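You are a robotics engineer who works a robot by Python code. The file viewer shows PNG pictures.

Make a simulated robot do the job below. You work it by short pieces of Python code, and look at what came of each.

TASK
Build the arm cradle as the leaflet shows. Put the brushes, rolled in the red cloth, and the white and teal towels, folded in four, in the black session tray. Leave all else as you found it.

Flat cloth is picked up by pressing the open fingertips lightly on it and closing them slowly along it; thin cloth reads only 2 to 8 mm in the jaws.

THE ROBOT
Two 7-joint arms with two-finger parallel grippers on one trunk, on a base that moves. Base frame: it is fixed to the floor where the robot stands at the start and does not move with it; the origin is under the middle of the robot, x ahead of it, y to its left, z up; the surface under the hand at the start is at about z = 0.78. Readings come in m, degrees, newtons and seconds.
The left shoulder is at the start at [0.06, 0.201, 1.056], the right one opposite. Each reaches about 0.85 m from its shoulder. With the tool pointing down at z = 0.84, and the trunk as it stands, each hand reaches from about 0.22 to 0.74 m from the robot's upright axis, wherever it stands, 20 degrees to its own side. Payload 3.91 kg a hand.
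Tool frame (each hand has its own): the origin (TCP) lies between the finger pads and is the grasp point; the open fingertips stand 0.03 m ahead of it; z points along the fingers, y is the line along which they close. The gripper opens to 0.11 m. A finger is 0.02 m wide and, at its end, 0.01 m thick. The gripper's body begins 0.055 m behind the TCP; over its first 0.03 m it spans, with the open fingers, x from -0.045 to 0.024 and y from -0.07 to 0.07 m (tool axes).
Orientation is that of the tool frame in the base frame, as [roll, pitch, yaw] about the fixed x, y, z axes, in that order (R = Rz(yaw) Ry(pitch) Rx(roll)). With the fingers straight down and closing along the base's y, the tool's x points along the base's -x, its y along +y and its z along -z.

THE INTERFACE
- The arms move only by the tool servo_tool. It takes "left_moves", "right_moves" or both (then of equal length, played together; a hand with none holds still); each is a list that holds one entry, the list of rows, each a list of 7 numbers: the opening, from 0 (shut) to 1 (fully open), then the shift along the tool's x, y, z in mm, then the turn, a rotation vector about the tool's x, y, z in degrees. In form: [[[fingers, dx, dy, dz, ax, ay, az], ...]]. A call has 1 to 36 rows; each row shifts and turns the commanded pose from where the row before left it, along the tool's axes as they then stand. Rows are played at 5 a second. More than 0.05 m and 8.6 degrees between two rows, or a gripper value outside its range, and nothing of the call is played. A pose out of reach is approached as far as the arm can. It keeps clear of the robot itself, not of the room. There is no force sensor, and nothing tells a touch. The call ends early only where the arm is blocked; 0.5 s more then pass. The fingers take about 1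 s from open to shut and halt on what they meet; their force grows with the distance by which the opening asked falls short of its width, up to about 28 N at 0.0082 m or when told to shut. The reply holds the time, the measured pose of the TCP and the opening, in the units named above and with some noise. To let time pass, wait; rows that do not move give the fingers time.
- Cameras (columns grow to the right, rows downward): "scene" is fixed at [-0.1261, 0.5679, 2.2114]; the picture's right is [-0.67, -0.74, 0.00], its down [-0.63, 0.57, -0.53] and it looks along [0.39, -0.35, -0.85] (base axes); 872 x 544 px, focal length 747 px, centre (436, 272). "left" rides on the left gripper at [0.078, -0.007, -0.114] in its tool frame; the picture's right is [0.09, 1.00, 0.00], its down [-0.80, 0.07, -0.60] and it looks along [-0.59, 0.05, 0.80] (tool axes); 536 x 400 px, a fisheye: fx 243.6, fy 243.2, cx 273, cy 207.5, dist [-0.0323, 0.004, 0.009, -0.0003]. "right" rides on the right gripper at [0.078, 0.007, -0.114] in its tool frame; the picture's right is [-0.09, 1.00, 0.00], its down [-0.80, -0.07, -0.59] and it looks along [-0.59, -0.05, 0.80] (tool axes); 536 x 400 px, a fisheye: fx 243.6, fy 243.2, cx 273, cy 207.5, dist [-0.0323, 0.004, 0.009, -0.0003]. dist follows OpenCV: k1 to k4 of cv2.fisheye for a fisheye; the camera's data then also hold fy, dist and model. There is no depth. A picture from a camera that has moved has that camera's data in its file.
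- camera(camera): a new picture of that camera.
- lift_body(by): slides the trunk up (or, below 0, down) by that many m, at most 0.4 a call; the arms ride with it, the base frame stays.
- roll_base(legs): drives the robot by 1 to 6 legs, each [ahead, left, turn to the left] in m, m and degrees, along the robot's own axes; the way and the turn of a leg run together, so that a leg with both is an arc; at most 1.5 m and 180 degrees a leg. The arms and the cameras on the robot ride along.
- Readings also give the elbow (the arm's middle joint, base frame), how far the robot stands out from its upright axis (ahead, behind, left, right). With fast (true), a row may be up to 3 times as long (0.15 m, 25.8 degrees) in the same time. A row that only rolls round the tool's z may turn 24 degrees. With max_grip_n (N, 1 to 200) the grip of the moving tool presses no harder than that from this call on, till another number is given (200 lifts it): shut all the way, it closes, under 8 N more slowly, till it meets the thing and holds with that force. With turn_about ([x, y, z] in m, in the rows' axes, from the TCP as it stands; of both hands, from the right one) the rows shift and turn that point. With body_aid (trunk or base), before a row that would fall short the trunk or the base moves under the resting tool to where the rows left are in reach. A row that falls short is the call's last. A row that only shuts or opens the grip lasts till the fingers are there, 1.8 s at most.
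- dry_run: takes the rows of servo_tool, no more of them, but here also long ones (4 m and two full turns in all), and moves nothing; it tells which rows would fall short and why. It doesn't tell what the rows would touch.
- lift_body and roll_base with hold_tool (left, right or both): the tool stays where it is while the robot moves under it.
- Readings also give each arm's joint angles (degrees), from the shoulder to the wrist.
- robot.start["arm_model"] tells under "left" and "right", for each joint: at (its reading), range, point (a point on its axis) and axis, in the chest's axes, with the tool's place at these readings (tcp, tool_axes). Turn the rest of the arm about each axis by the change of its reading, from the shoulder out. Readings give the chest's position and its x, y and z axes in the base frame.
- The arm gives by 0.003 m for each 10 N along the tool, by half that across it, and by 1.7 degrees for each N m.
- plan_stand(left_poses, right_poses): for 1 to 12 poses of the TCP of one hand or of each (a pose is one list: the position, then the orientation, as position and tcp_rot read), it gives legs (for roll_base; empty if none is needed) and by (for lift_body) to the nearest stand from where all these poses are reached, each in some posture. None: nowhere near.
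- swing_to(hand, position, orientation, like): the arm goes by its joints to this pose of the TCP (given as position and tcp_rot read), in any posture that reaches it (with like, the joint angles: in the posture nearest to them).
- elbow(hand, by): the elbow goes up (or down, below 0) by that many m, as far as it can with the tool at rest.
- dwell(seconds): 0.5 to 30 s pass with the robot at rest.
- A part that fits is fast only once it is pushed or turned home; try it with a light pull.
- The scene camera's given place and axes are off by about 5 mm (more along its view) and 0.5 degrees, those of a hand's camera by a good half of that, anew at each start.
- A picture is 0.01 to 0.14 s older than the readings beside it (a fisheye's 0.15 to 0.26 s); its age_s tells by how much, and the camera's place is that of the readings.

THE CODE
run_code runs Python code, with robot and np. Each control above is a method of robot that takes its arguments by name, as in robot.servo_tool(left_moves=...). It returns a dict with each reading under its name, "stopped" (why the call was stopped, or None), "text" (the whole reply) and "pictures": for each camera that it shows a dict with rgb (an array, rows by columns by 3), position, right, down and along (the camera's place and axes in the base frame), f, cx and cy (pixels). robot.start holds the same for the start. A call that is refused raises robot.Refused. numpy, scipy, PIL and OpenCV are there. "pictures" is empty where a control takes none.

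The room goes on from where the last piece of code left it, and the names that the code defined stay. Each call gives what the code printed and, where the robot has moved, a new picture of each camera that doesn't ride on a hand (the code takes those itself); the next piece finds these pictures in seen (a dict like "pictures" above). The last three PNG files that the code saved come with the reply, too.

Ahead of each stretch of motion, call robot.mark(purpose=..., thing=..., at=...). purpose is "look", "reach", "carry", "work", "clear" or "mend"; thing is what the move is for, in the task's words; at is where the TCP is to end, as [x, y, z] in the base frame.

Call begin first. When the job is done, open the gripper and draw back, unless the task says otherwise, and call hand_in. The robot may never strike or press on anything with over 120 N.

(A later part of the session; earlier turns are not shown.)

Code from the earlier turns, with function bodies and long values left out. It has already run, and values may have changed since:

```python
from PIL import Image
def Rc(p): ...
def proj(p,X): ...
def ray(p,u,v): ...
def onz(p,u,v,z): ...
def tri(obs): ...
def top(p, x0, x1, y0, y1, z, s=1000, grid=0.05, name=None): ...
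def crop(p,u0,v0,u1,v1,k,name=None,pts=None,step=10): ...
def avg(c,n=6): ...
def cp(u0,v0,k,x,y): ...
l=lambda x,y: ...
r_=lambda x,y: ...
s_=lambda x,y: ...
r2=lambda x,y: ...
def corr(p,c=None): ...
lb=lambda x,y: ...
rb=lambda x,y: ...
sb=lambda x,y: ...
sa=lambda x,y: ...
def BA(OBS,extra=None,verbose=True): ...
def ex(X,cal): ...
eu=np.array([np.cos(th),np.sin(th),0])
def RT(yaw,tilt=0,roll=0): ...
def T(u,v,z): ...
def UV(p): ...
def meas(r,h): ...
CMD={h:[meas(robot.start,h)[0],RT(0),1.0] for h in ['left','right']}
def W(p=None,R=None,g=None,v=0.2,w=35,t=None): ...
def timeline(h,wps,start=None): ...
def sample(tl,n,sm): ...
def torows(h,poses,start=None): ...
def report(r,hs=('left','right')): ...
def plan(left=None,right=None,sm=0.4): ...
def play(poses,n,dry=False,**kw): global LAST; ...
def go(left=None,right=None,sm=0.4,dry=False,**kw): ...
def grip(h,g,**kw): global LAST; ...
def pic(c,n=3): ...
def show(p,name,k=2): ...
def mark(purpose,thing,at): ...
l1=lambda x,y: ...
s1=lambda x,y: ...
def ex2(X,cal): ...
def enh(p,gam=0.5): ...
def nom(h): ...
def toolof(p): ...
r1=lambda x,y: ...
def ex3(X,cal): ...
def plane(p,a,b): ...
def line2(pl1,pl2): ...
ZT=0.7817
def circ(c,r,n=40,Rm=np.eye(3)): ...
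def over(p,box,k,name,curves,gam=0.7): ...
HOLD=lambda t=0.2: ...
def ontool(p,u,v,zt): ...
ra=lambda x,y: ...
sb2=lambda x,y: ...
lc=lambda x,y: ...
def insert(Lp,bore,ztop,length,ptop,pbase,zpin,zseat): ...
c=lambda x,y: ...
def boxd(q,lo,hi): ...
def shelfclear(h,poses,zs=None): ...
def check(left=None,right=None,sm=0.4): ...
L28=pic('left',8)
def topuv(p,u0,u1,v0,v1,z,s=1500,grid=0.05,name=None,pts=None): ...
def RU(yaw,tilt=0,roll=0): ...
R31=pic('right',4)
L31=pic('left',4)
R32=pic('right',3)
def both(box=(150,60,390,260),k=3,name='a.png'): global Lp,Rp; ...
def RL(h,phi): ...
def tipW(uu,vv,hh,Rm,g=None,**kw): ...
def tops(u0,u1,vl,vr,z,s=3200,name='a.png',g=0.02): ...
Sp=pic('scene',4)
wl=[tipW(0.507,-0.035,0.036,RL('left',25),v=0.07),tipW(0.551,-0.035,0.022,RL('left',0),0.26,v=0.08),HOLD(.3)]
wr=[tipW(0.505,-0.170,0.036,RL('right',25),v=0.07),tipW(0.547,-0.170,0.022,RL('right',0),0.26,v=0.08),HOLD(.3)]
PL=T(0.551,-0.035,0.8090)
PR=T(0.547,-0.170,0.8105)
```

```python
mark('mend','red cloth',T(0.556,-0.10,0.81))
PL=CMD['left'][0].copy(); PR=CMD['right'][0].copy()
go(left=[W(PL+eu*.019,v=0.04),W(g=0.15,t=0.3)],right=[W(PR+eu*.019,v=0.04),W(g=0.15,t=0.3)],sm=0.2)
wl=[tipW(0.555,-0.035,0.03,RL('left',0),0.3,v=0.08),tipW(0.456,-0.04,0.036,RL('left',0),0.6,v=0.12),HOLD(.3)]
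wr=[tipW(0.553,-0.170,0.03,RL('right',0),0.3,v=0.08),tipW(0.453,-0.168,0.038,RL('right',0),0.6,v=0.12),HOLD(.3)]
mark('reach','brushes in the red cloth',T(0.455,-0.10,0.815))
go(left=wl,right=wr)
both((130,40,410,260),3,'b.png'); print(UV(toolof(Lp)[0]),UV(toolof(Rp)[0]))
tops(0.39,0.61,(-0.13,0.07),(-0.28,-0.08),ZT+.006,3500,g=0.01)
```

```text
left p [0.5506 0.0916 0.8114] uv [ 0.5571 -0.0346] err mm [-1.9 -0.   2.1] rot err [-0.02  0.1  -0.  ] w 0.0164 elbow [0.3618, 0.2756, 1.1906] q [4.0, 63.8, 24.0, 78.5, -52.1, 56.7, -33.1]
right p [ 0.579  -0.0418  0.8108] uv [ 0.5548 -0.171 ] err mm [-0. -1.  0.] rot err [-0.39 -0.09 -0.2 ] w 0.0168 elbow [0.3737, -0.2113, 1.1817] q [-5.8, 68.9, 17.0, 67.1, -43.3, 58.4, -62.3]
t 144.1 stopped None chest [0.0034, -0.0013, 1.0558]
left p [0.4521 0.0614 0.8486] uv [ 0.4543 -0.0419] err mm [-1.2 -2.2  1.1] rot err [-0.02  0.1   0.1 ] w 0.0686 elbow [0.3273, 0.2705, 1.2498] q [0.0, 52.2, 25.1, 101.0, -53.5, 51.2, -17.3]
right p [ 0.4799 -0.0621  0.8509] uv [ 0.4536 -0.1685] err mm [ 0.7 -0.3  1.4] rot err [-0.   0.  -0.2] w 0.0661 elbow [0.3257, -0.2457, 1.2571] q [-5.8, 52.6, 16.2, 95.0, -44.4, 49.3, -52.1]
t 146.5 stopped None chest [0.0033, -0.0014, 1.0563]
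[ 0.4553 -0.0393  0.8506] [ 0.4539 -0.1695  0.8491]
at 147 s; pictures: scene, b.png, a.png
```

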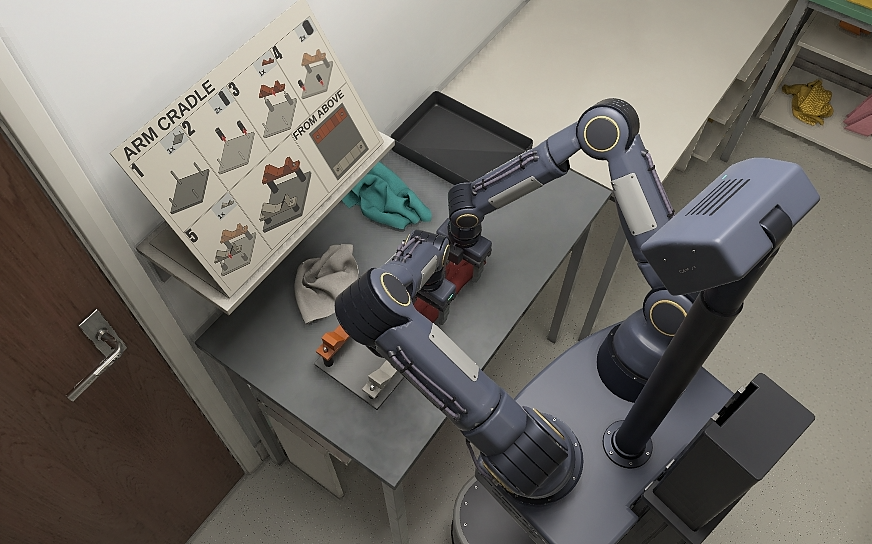

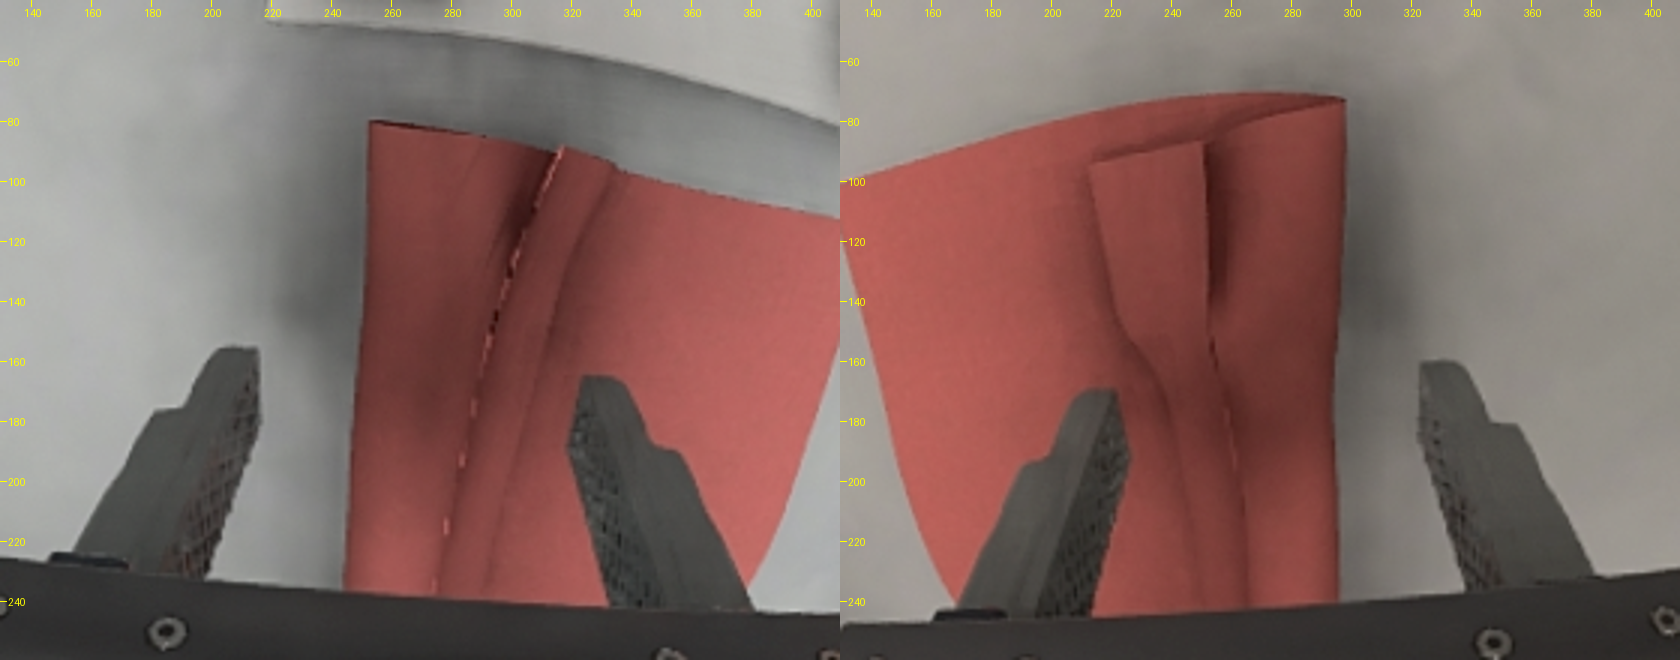

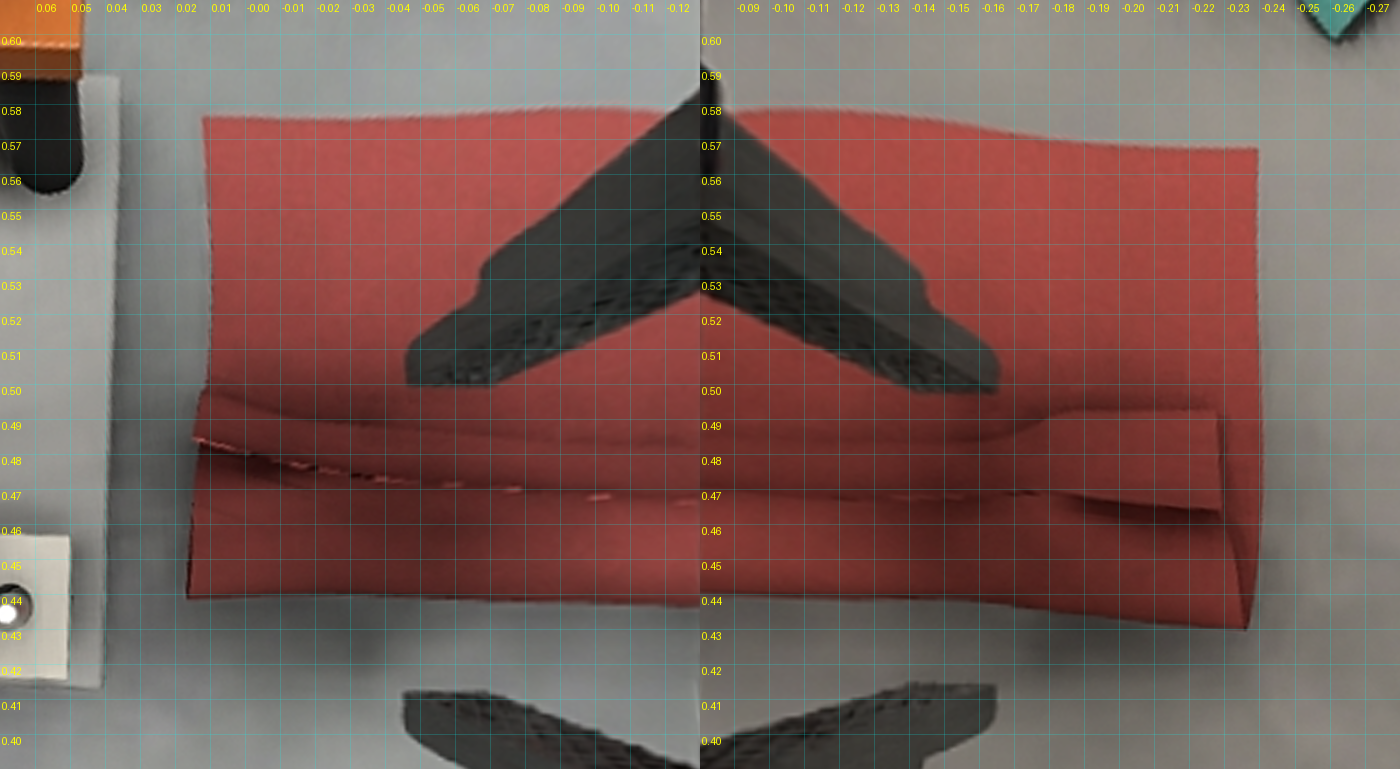

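```python
wl=[tipW(0.462,-0.04,0.002,RL('left',0),0.55,v=0.06)]
wr=[tipW(0.460,-0.168,0.0035,RL('right',0),0.55,v=0.06)]
go(left=wl,right=wr,sm=0.3)
go(left=[W(g=0.0,t=1.2),HOLD(.3)],right=[W(g=0.0,t=1.2),HOLD(.3)],sm=0.1,max_grip_n=12)
both((170,50,370,250),4)
for f in (45,50,55):
    print(f); check(left=[tipW(0.40,-0.09,0.022,RL('left',f))],right=[tipW(0.398,-0.218,0.022,RL('right',f))])
```

```text
left p [0.4581 0.0637 0.8144] uv [ 0.4607 -0.041 ] err mm [-1.1 -1.3  0.9] rot err [-0.34  0.13 -0.  ] w 0.0604 elbow [0.3432, 0.2671, 1.2292] q [0.2, 56.6, 22.4, 99.5, -56.2, 47.5, -16.6]
right p [ 0.4855 -0.0608  0.815 ] uv [ 0.4594 -0.1685] err mm [-0.5 -0.6  0. ] rot err [ 0.15  0.24 -0.1 ] w 0.061 elbow [0.3454, -0.236, 1.2361] q [-5.7, 57.5, 14.3, 92.9, -46.2, 46.2, -51.6]
t 147.8 stopped None chest [0.0034, -0.0014, 1.0563]
left p [0.4577 0.0638 0.8148] uv [ 0.4603 -0.0408] err mm [-1.5 -1.2  1.3] rot err [-0.08 -0.12 -0.2 ] w 0.0251 elbow [0.3407, 0.2634, 1.2311] q [-0.1, 56.5, 22.2, 99.7, -56.3, 47.4, -16.6]
right p [ 0.4854 -0.0604  0.8154] uv [ 0.4594 -0.168 ] err mm [-0.6 -0.2  0.4] rot err [0.07 0.12 0.1 ] w 0.0269 elbow [0.3439, -0.239, 1.2356] q [-5.8, 57.4, 14.2, 93.0, -46.3, 46.1, -51.6]
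t 154.1 stopped None chest [0.0033, -0.0013, 1.0563]
45
left shelf clearance min 0.094 at row 6; wrist reach max 0.544
right shelf clearance min 0.108 at row 4; wrist reach max 0.558
every row is in reach
50
left shelf clearance min 0.092 at row 6; wrist reach max 0.558
right shelf clearance min 0.106 at row 5; wrist reach max 0.574
every row is in reach
55
left shelf clearance min 0.091 at row 6; wrist reach max 0.572
right shelf clearance min 0.104 at row 5; wrist reach max 0.589
every row is in reach
at 154 s; pictures: scene, a.png
```

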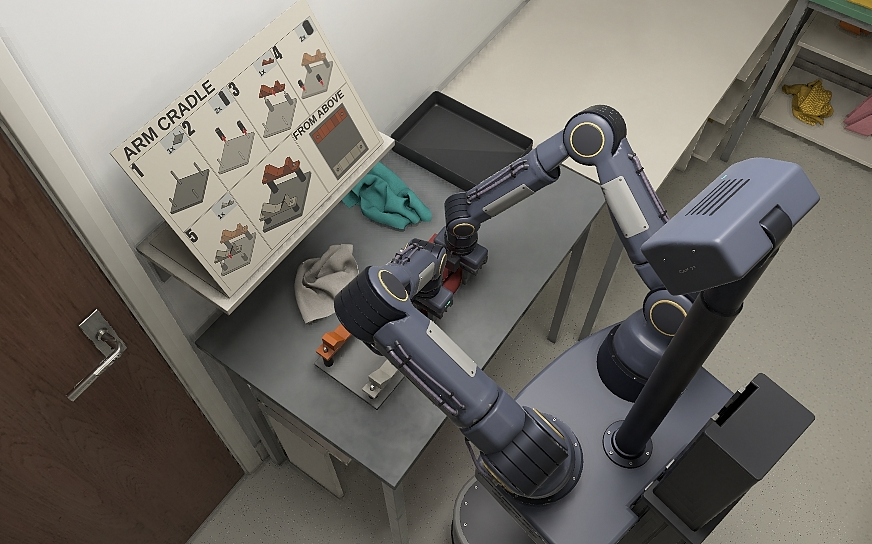

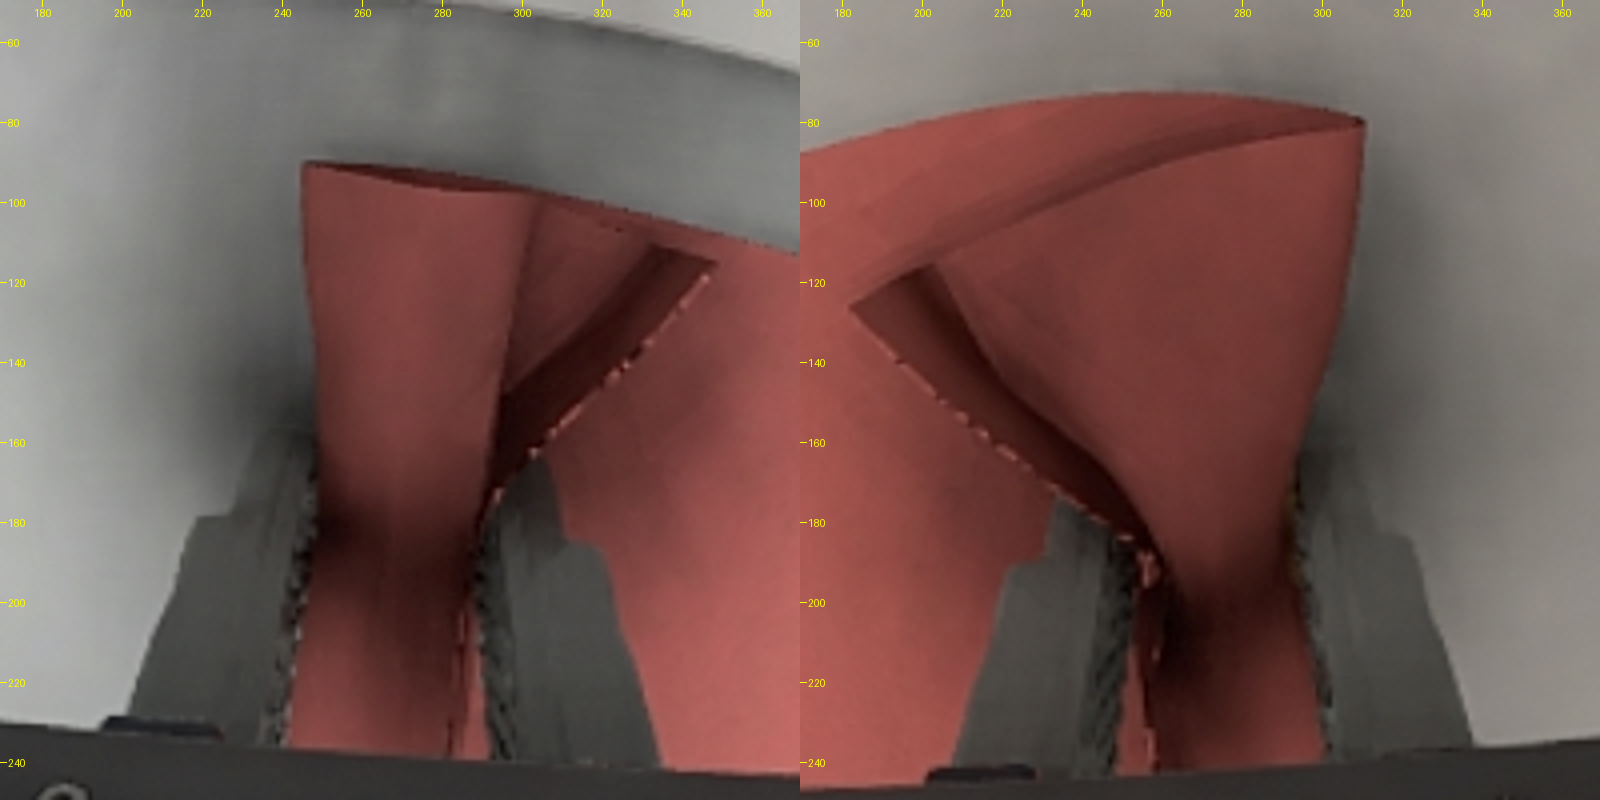

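```python
mark('clear','brushes in the red cloth',T(0.46,-0.10,0.85))
go(left=[W(g=0.4,t=0.4),HOLD(.3)],right=[W(g=0.4,t=0.4),HOLD(.3)],sm=0.1,max_grip_n=200)
wl=[tipW(0.462,-0.04,0.04,RL('left',0),v=0.1),tipW(0.535,-0.035,0.036,RL('left',0),v=0.12),tipW(0.550,-0.035,0.02,RL('left',0),v=0.08),HOLD(.3)]
wr=[tipW(0.460,-0.168,0.04,RL('right',0),v=0.1),tipW(0.533,-0.170,0.036,RL('right',0),v=0.12),tipW(0.543,-0.170,0.021,RL('right',0),v=0.08),HOLD(.3)]
mark('reach','red cloth, far edge',T(0.547,-0.10,0.81))
go(left=wl,right=wr)
both((100,40,440,260),2,'b.png'); print(UV(toolof(Lp)[0]),UV(toolof(Rp)[0]))
tops(0.40,0.62,(-0.13,0.07),(-0.28,-0.08),ZT+.002,3500,g=0.01)
```

```text
left p [0.4584 0.0636 0.8147] uv [ 0.461  -0.0411] err mm [-0.8 -1.4  1.2] rot err [-0.02  0.1  -0.  ] w 0.044 elbow [0.3429, 0.2653, 1.2307] q [-0.1, 56.6, 22.2, 99.3, -56.0, 47.8, -16.6]
right p [ 0.4856 -0.0607  0.8151] uv [ 0.4595 -0.1684] err mm [-0.4 -0.5  0.1] rot err [-0.31  0.03 -0.1 ] w 0.044 elbow [0.3414, -0.235, 1.2386] q [-6.0, 57.5, 14.0, 92.9, -46.3, 46.2, -51.3]
t 156.1 stopped None chest [0.0034, -0.0013, 1.0563]
left p [0.5432 0.0886 0.8333] uv [ 0.5492 -0.0359] err mm [-0.6 -1.   1.8] rot err [-0.02  0.1  -0.  ] w 0.044 elbow [0.3541, 0.2772, 1.2052] q [3.8, 60.8, 25.3, 81.1, -51.6, 58.0, -31.7]
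right p [ 0.5682 -0.0443  0.8313] uv [ 0.5437 -0.171 ] err mm [ 0.9 -0.8 -1.2] rot err [ 0.  -0.  -0.1] w 0.044 elbow [0.366, -0.2185, 1.2004] q [-6.2, 65.1, 16.8, 71.1, -42.0, 58.2, -61.8]
t 158.2 stopped None chest [0.0021, 0.0015, 1.0558]
[ 0.5489 -0.0346  0.8337] [ 0.5446 -0.1711  0.8312]
at 158 s; pictures: scene, b.png, a.png
```

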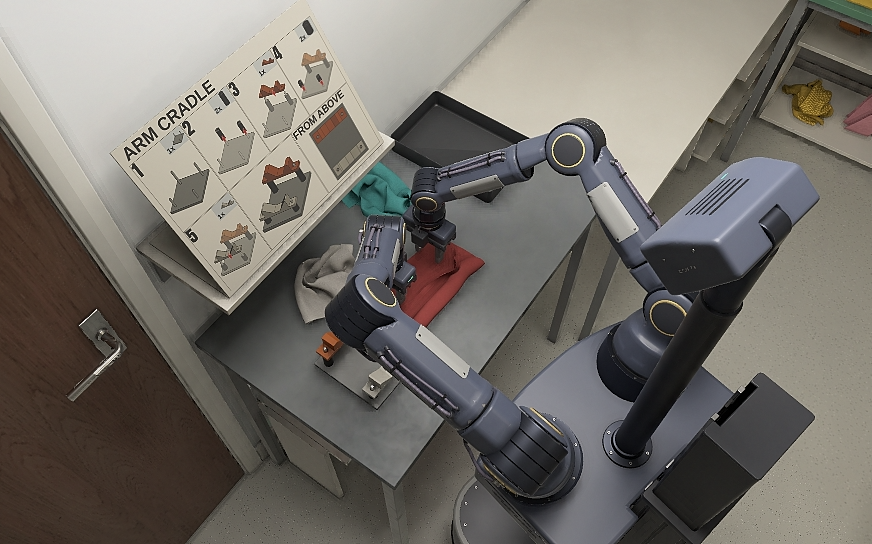

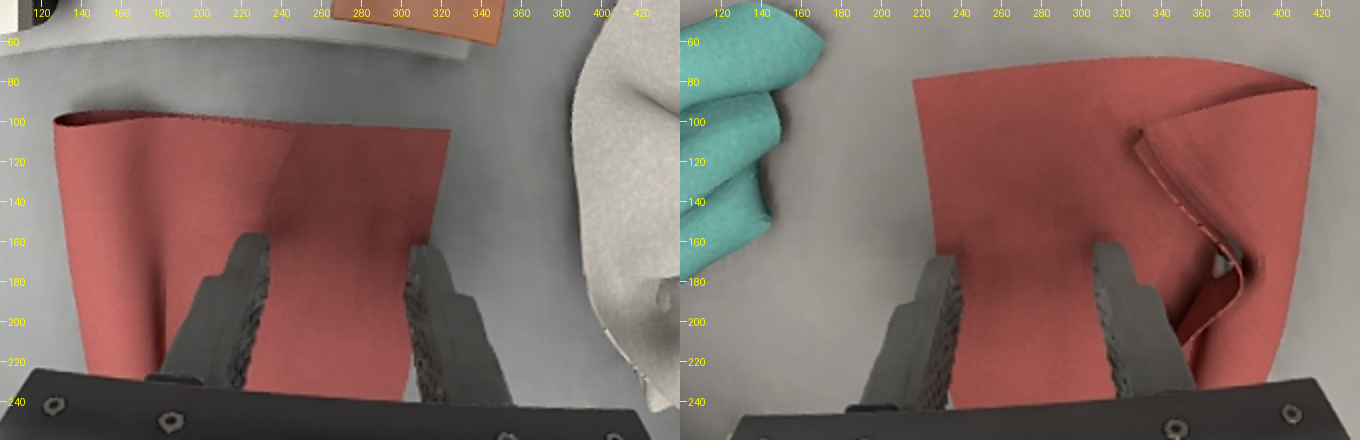

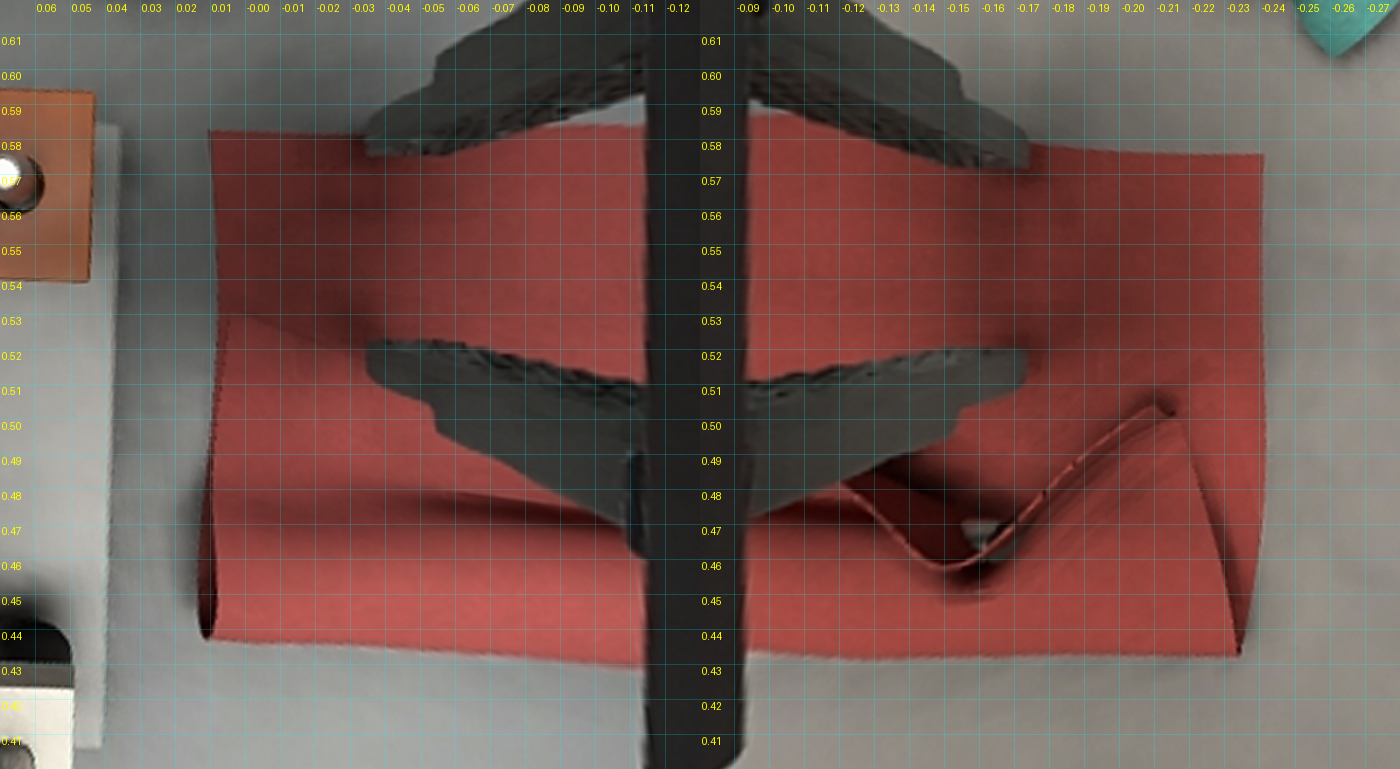

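```python
PL=T(0.554,-0.035,0.8086); PR=T(0.549,-0.170,0.8098)
r=go(left=[W(PL+[0,0,.008],v=0.06),W(PL,v=0.025)],right=[W(PR+[0,0,.008],v=0.06),W(PR,v=0.025)],sm=0.2)
r=go(left=[W(PL-eu*.015+[0,0,.0003],g=0.0,t=1.6),HOLD(.4)],right=[W(PR-eu*.015+[0,0,.0003],g=0.0,t=1.6),HOLD(.4)],sm=0.2)
both((130,40,410,260),3)
```

```text
left p [0.5468 0.0901 0.8111] uv [ 0.5531 -0.0352] err mm [-0.9 -0.4  2.5] rot err [ 0.  -0.   0.1] w 0.044 elbow [0.3635, 0.2739, 1.1909] q [4.0, 63.5, 24.0, 79.7, -52.6, 56.1, -31.7]
right p [ 0.5739 -0.0433  0.8127] uv [ 0.5495 -0.1713] err mm [ 0.7 -1.2  2.9] rot err [ 0.14 -0.17 -0.1 ] w 0.044 elbow [0.3703, -0.2168, 1.1883] q [-6.0, 68.1, 16.2, 68.8, -42.5, 57.0, -62.2]
t 159.5 stopped None chest [0.0032, 0.0006, 1.0571]
left p [0.5346 0.0859 0.8115] uv [ 0.5402 -0.0366] err mm [ 1.5 -1.2  2.6] rot err [ 0.14 -0.17  0.1 ] w 0.0017 elbow [0.3572, 0.2713, 1.1973] q [3.3, 62.1, 23.5, 83.2, -53.1, 54.7, -29.4]
right p [ 0.5581 -0.0469  0.8109] uv [ 0.5332 -0.1712] err mm [-0.5 -1.4  0.8] rot err [ 0.26 -0.25 -0.1 ] w 0.0019 elbow [0.3698, -0.224, 1.1938] q [-5.1, 66.0, 16.9, 73.6, -44.2, 55.2, -59.8]
t 162.9 stopped None chest [0.0024, 0.0011, 1.0545]
at 163 s; pictures: scene, a.png
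```

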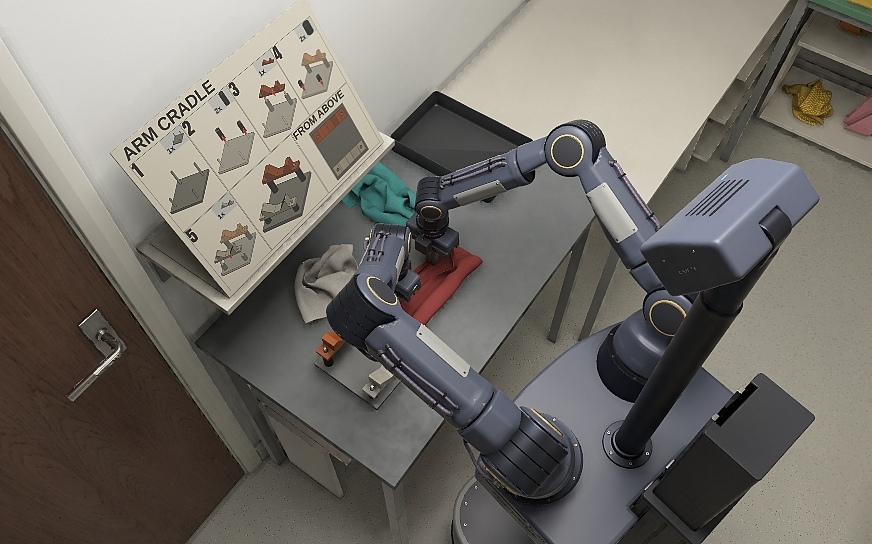

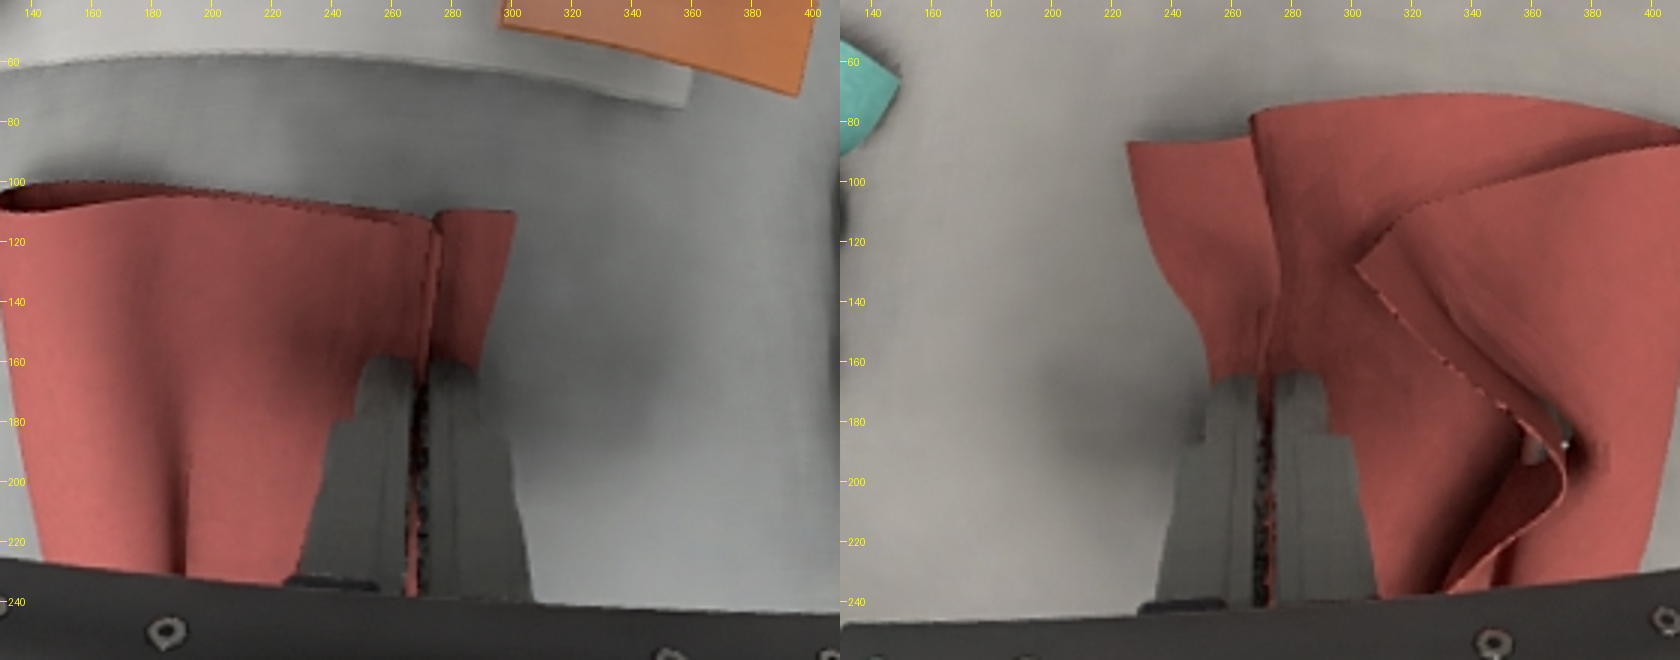

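```python
Rp=pic('right',8); Sp=pic('scene',6)
crop(enh(Rp,.6),290,100,430,250,8,'a.png')
crop(enh(Sp,.7),390,225,500,335,9,'b.png')
tops(0.40,0.62,(-0.13,0.07),(-0.28,-0.08),ZT+.008,3500,g=0.01,name='c.png')
```

```text
at 163 s; pictures: a.png, b.png, c.png
```

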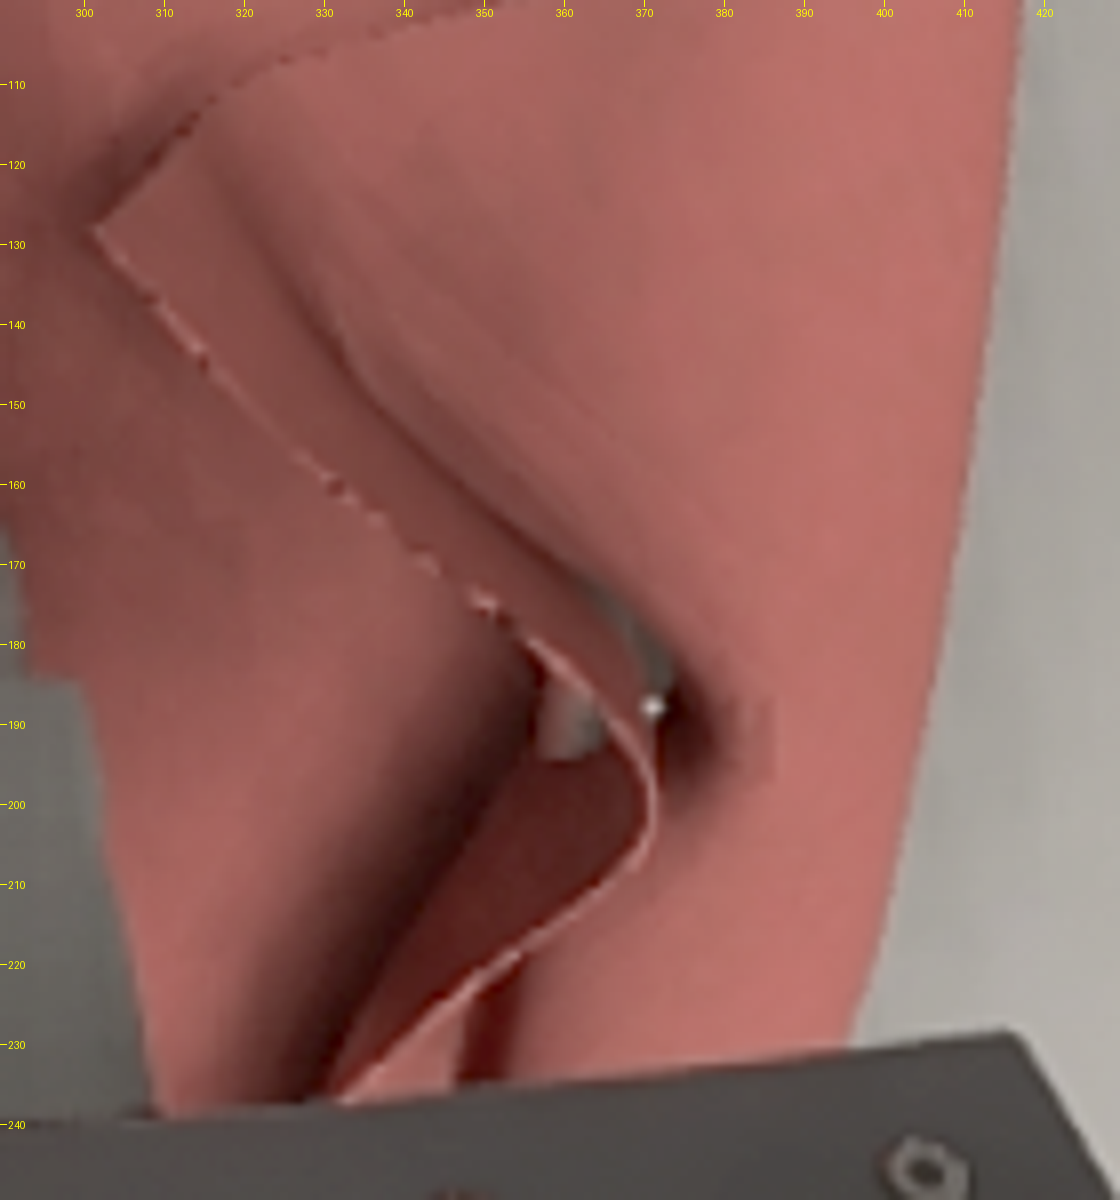

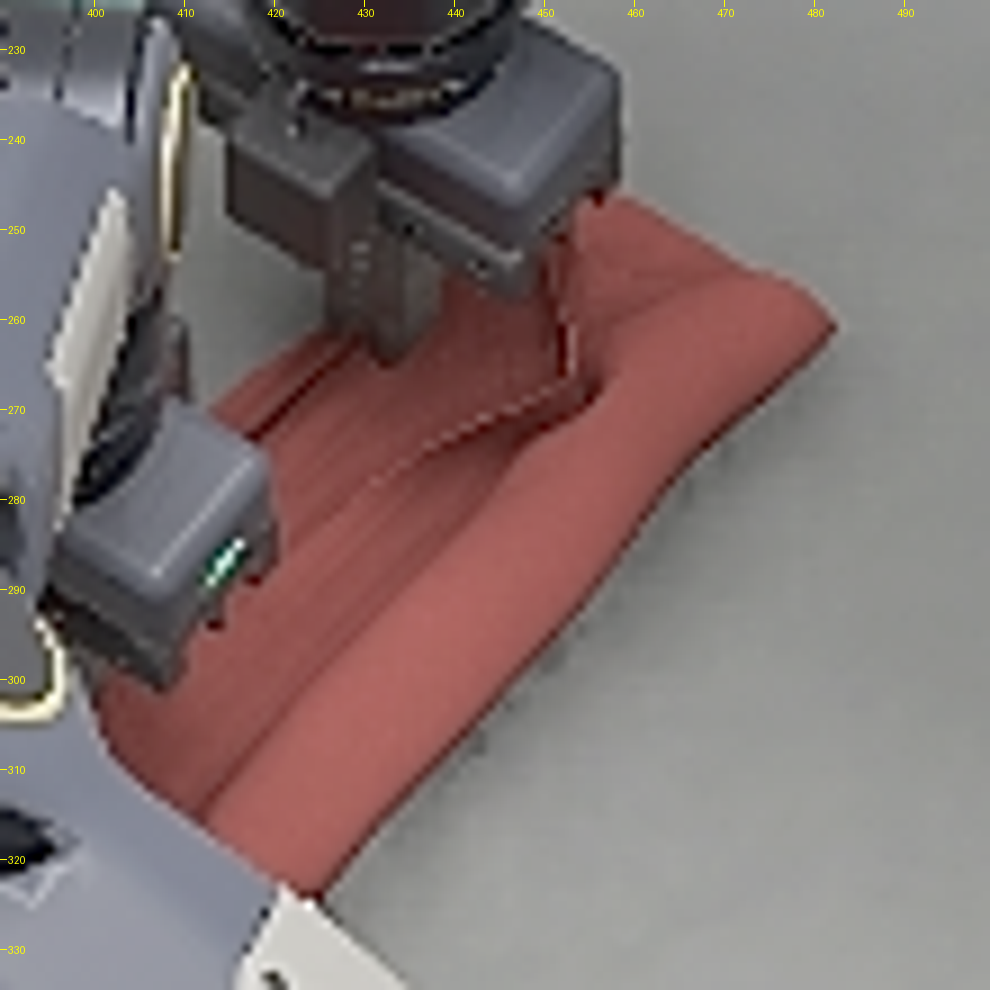

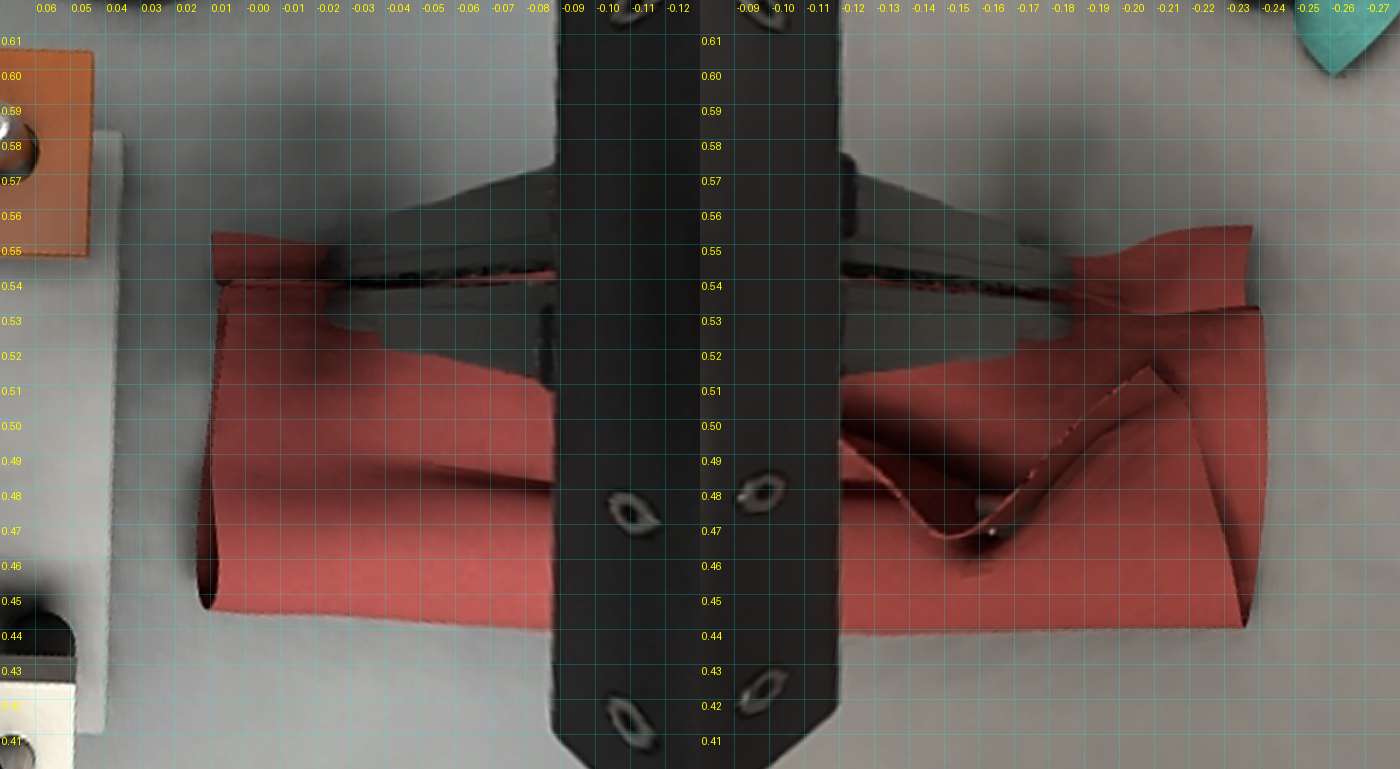

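```python
path=[(0.526,0.03,0),(0.497,0.052,-8),(0.466,0.054,-16),(0.44,0.04,-24),(0.428,0.012,-30)]
wl=[tipW(u+.002,-0.035,hh,RL('left',f),v=0.055) for u,hh,f in path]+[HOLD()]
wr=[tipW(u-.002,-0.170,hh,RL('right',f),v=0.055) for u,hh,f in path]+[HOLD()]
check(left=wl,right=wr)
mark('work','red cloth, round the brushes',(wl[-2]['p']+wr[-2]['p'])/2)
go(left=wl,right=wr)
both((130,40,410,260),3)
```

```text
left shelf clearance min 0.079 at row 3; wrist reach max 0.487
right shelf clearance min 0.082 at row 3; wrist reach max 0.523
every row is in reach
left p [0.4104 0.0564 0.8201] uv [ 0.4126 -0.0374] err mm [-1.8 -2.9  0.6] rot err [-0.05  0.19  0.2 ] w 0.0017 elbow [0.314, 0.1783, 1.2772] q [-21.1, 53.9, 8.5, 124.1, -108.9, 44.7, 51.0]
right p [ 0.4382 -0.0729  0.818 ] uv [ 0.4106 -0.1696] err mm [-0.5  0.3 -1.5] rot err [ 0.05  0.22 -0.2 ] w 0.0021 elbow [0.3102, -0.2175, 1.2806] q [-13.6, 49.6, 2.5, 124.9, -134.5, 28.6, 40.2]
t 167.7 stopped None chest [0.002, 0.0007, 1.0546]
at 168 s; pictures: scene, a.png
```

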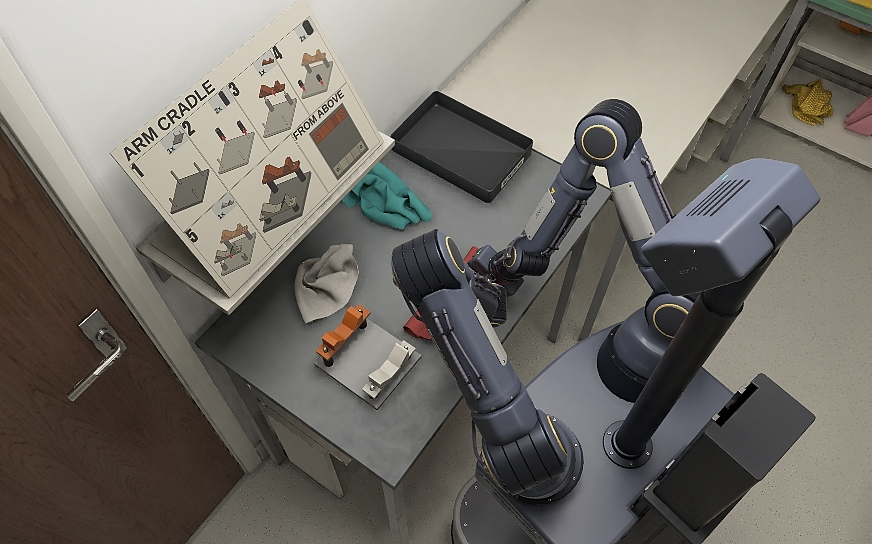

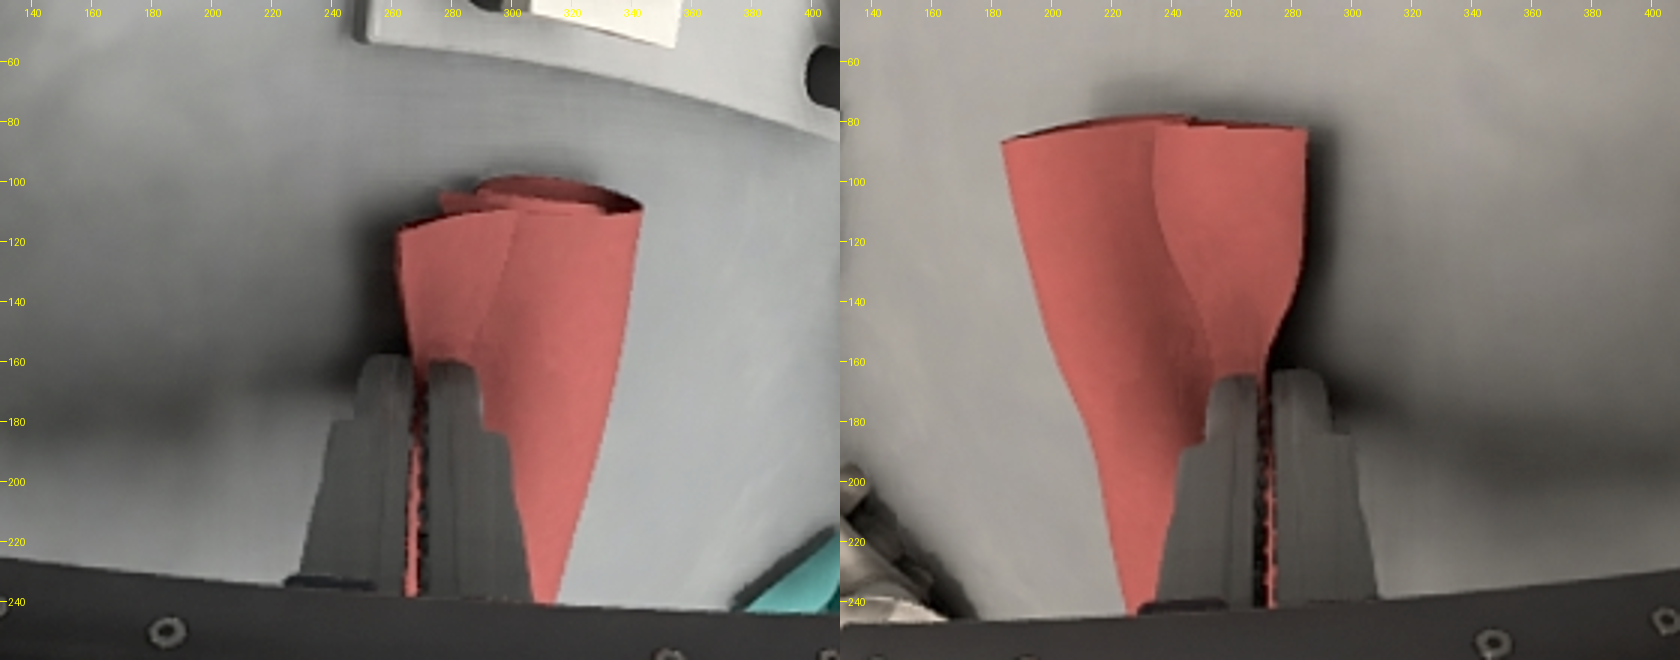

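```python
Sp=pic('scene',8)
crop(enh(Sp,.8),335,80,545,245,7,'a.png')
crop(enh(R31,.7),10,0,260,170,6,'b.png')
a=crop(enh(R32,.7),10,200,130,330,5);b=crop(enh(L31,.7),400,130,520,260,5); c=crop(enh(L28,.7),380,130,500,260,5)
Image.fromarray(np.hstack([np.array(a),np.array(b),np.array(c)])).save('c.png')
```

```text
at 168 s; pictures: a.png, b.png, c.png
```

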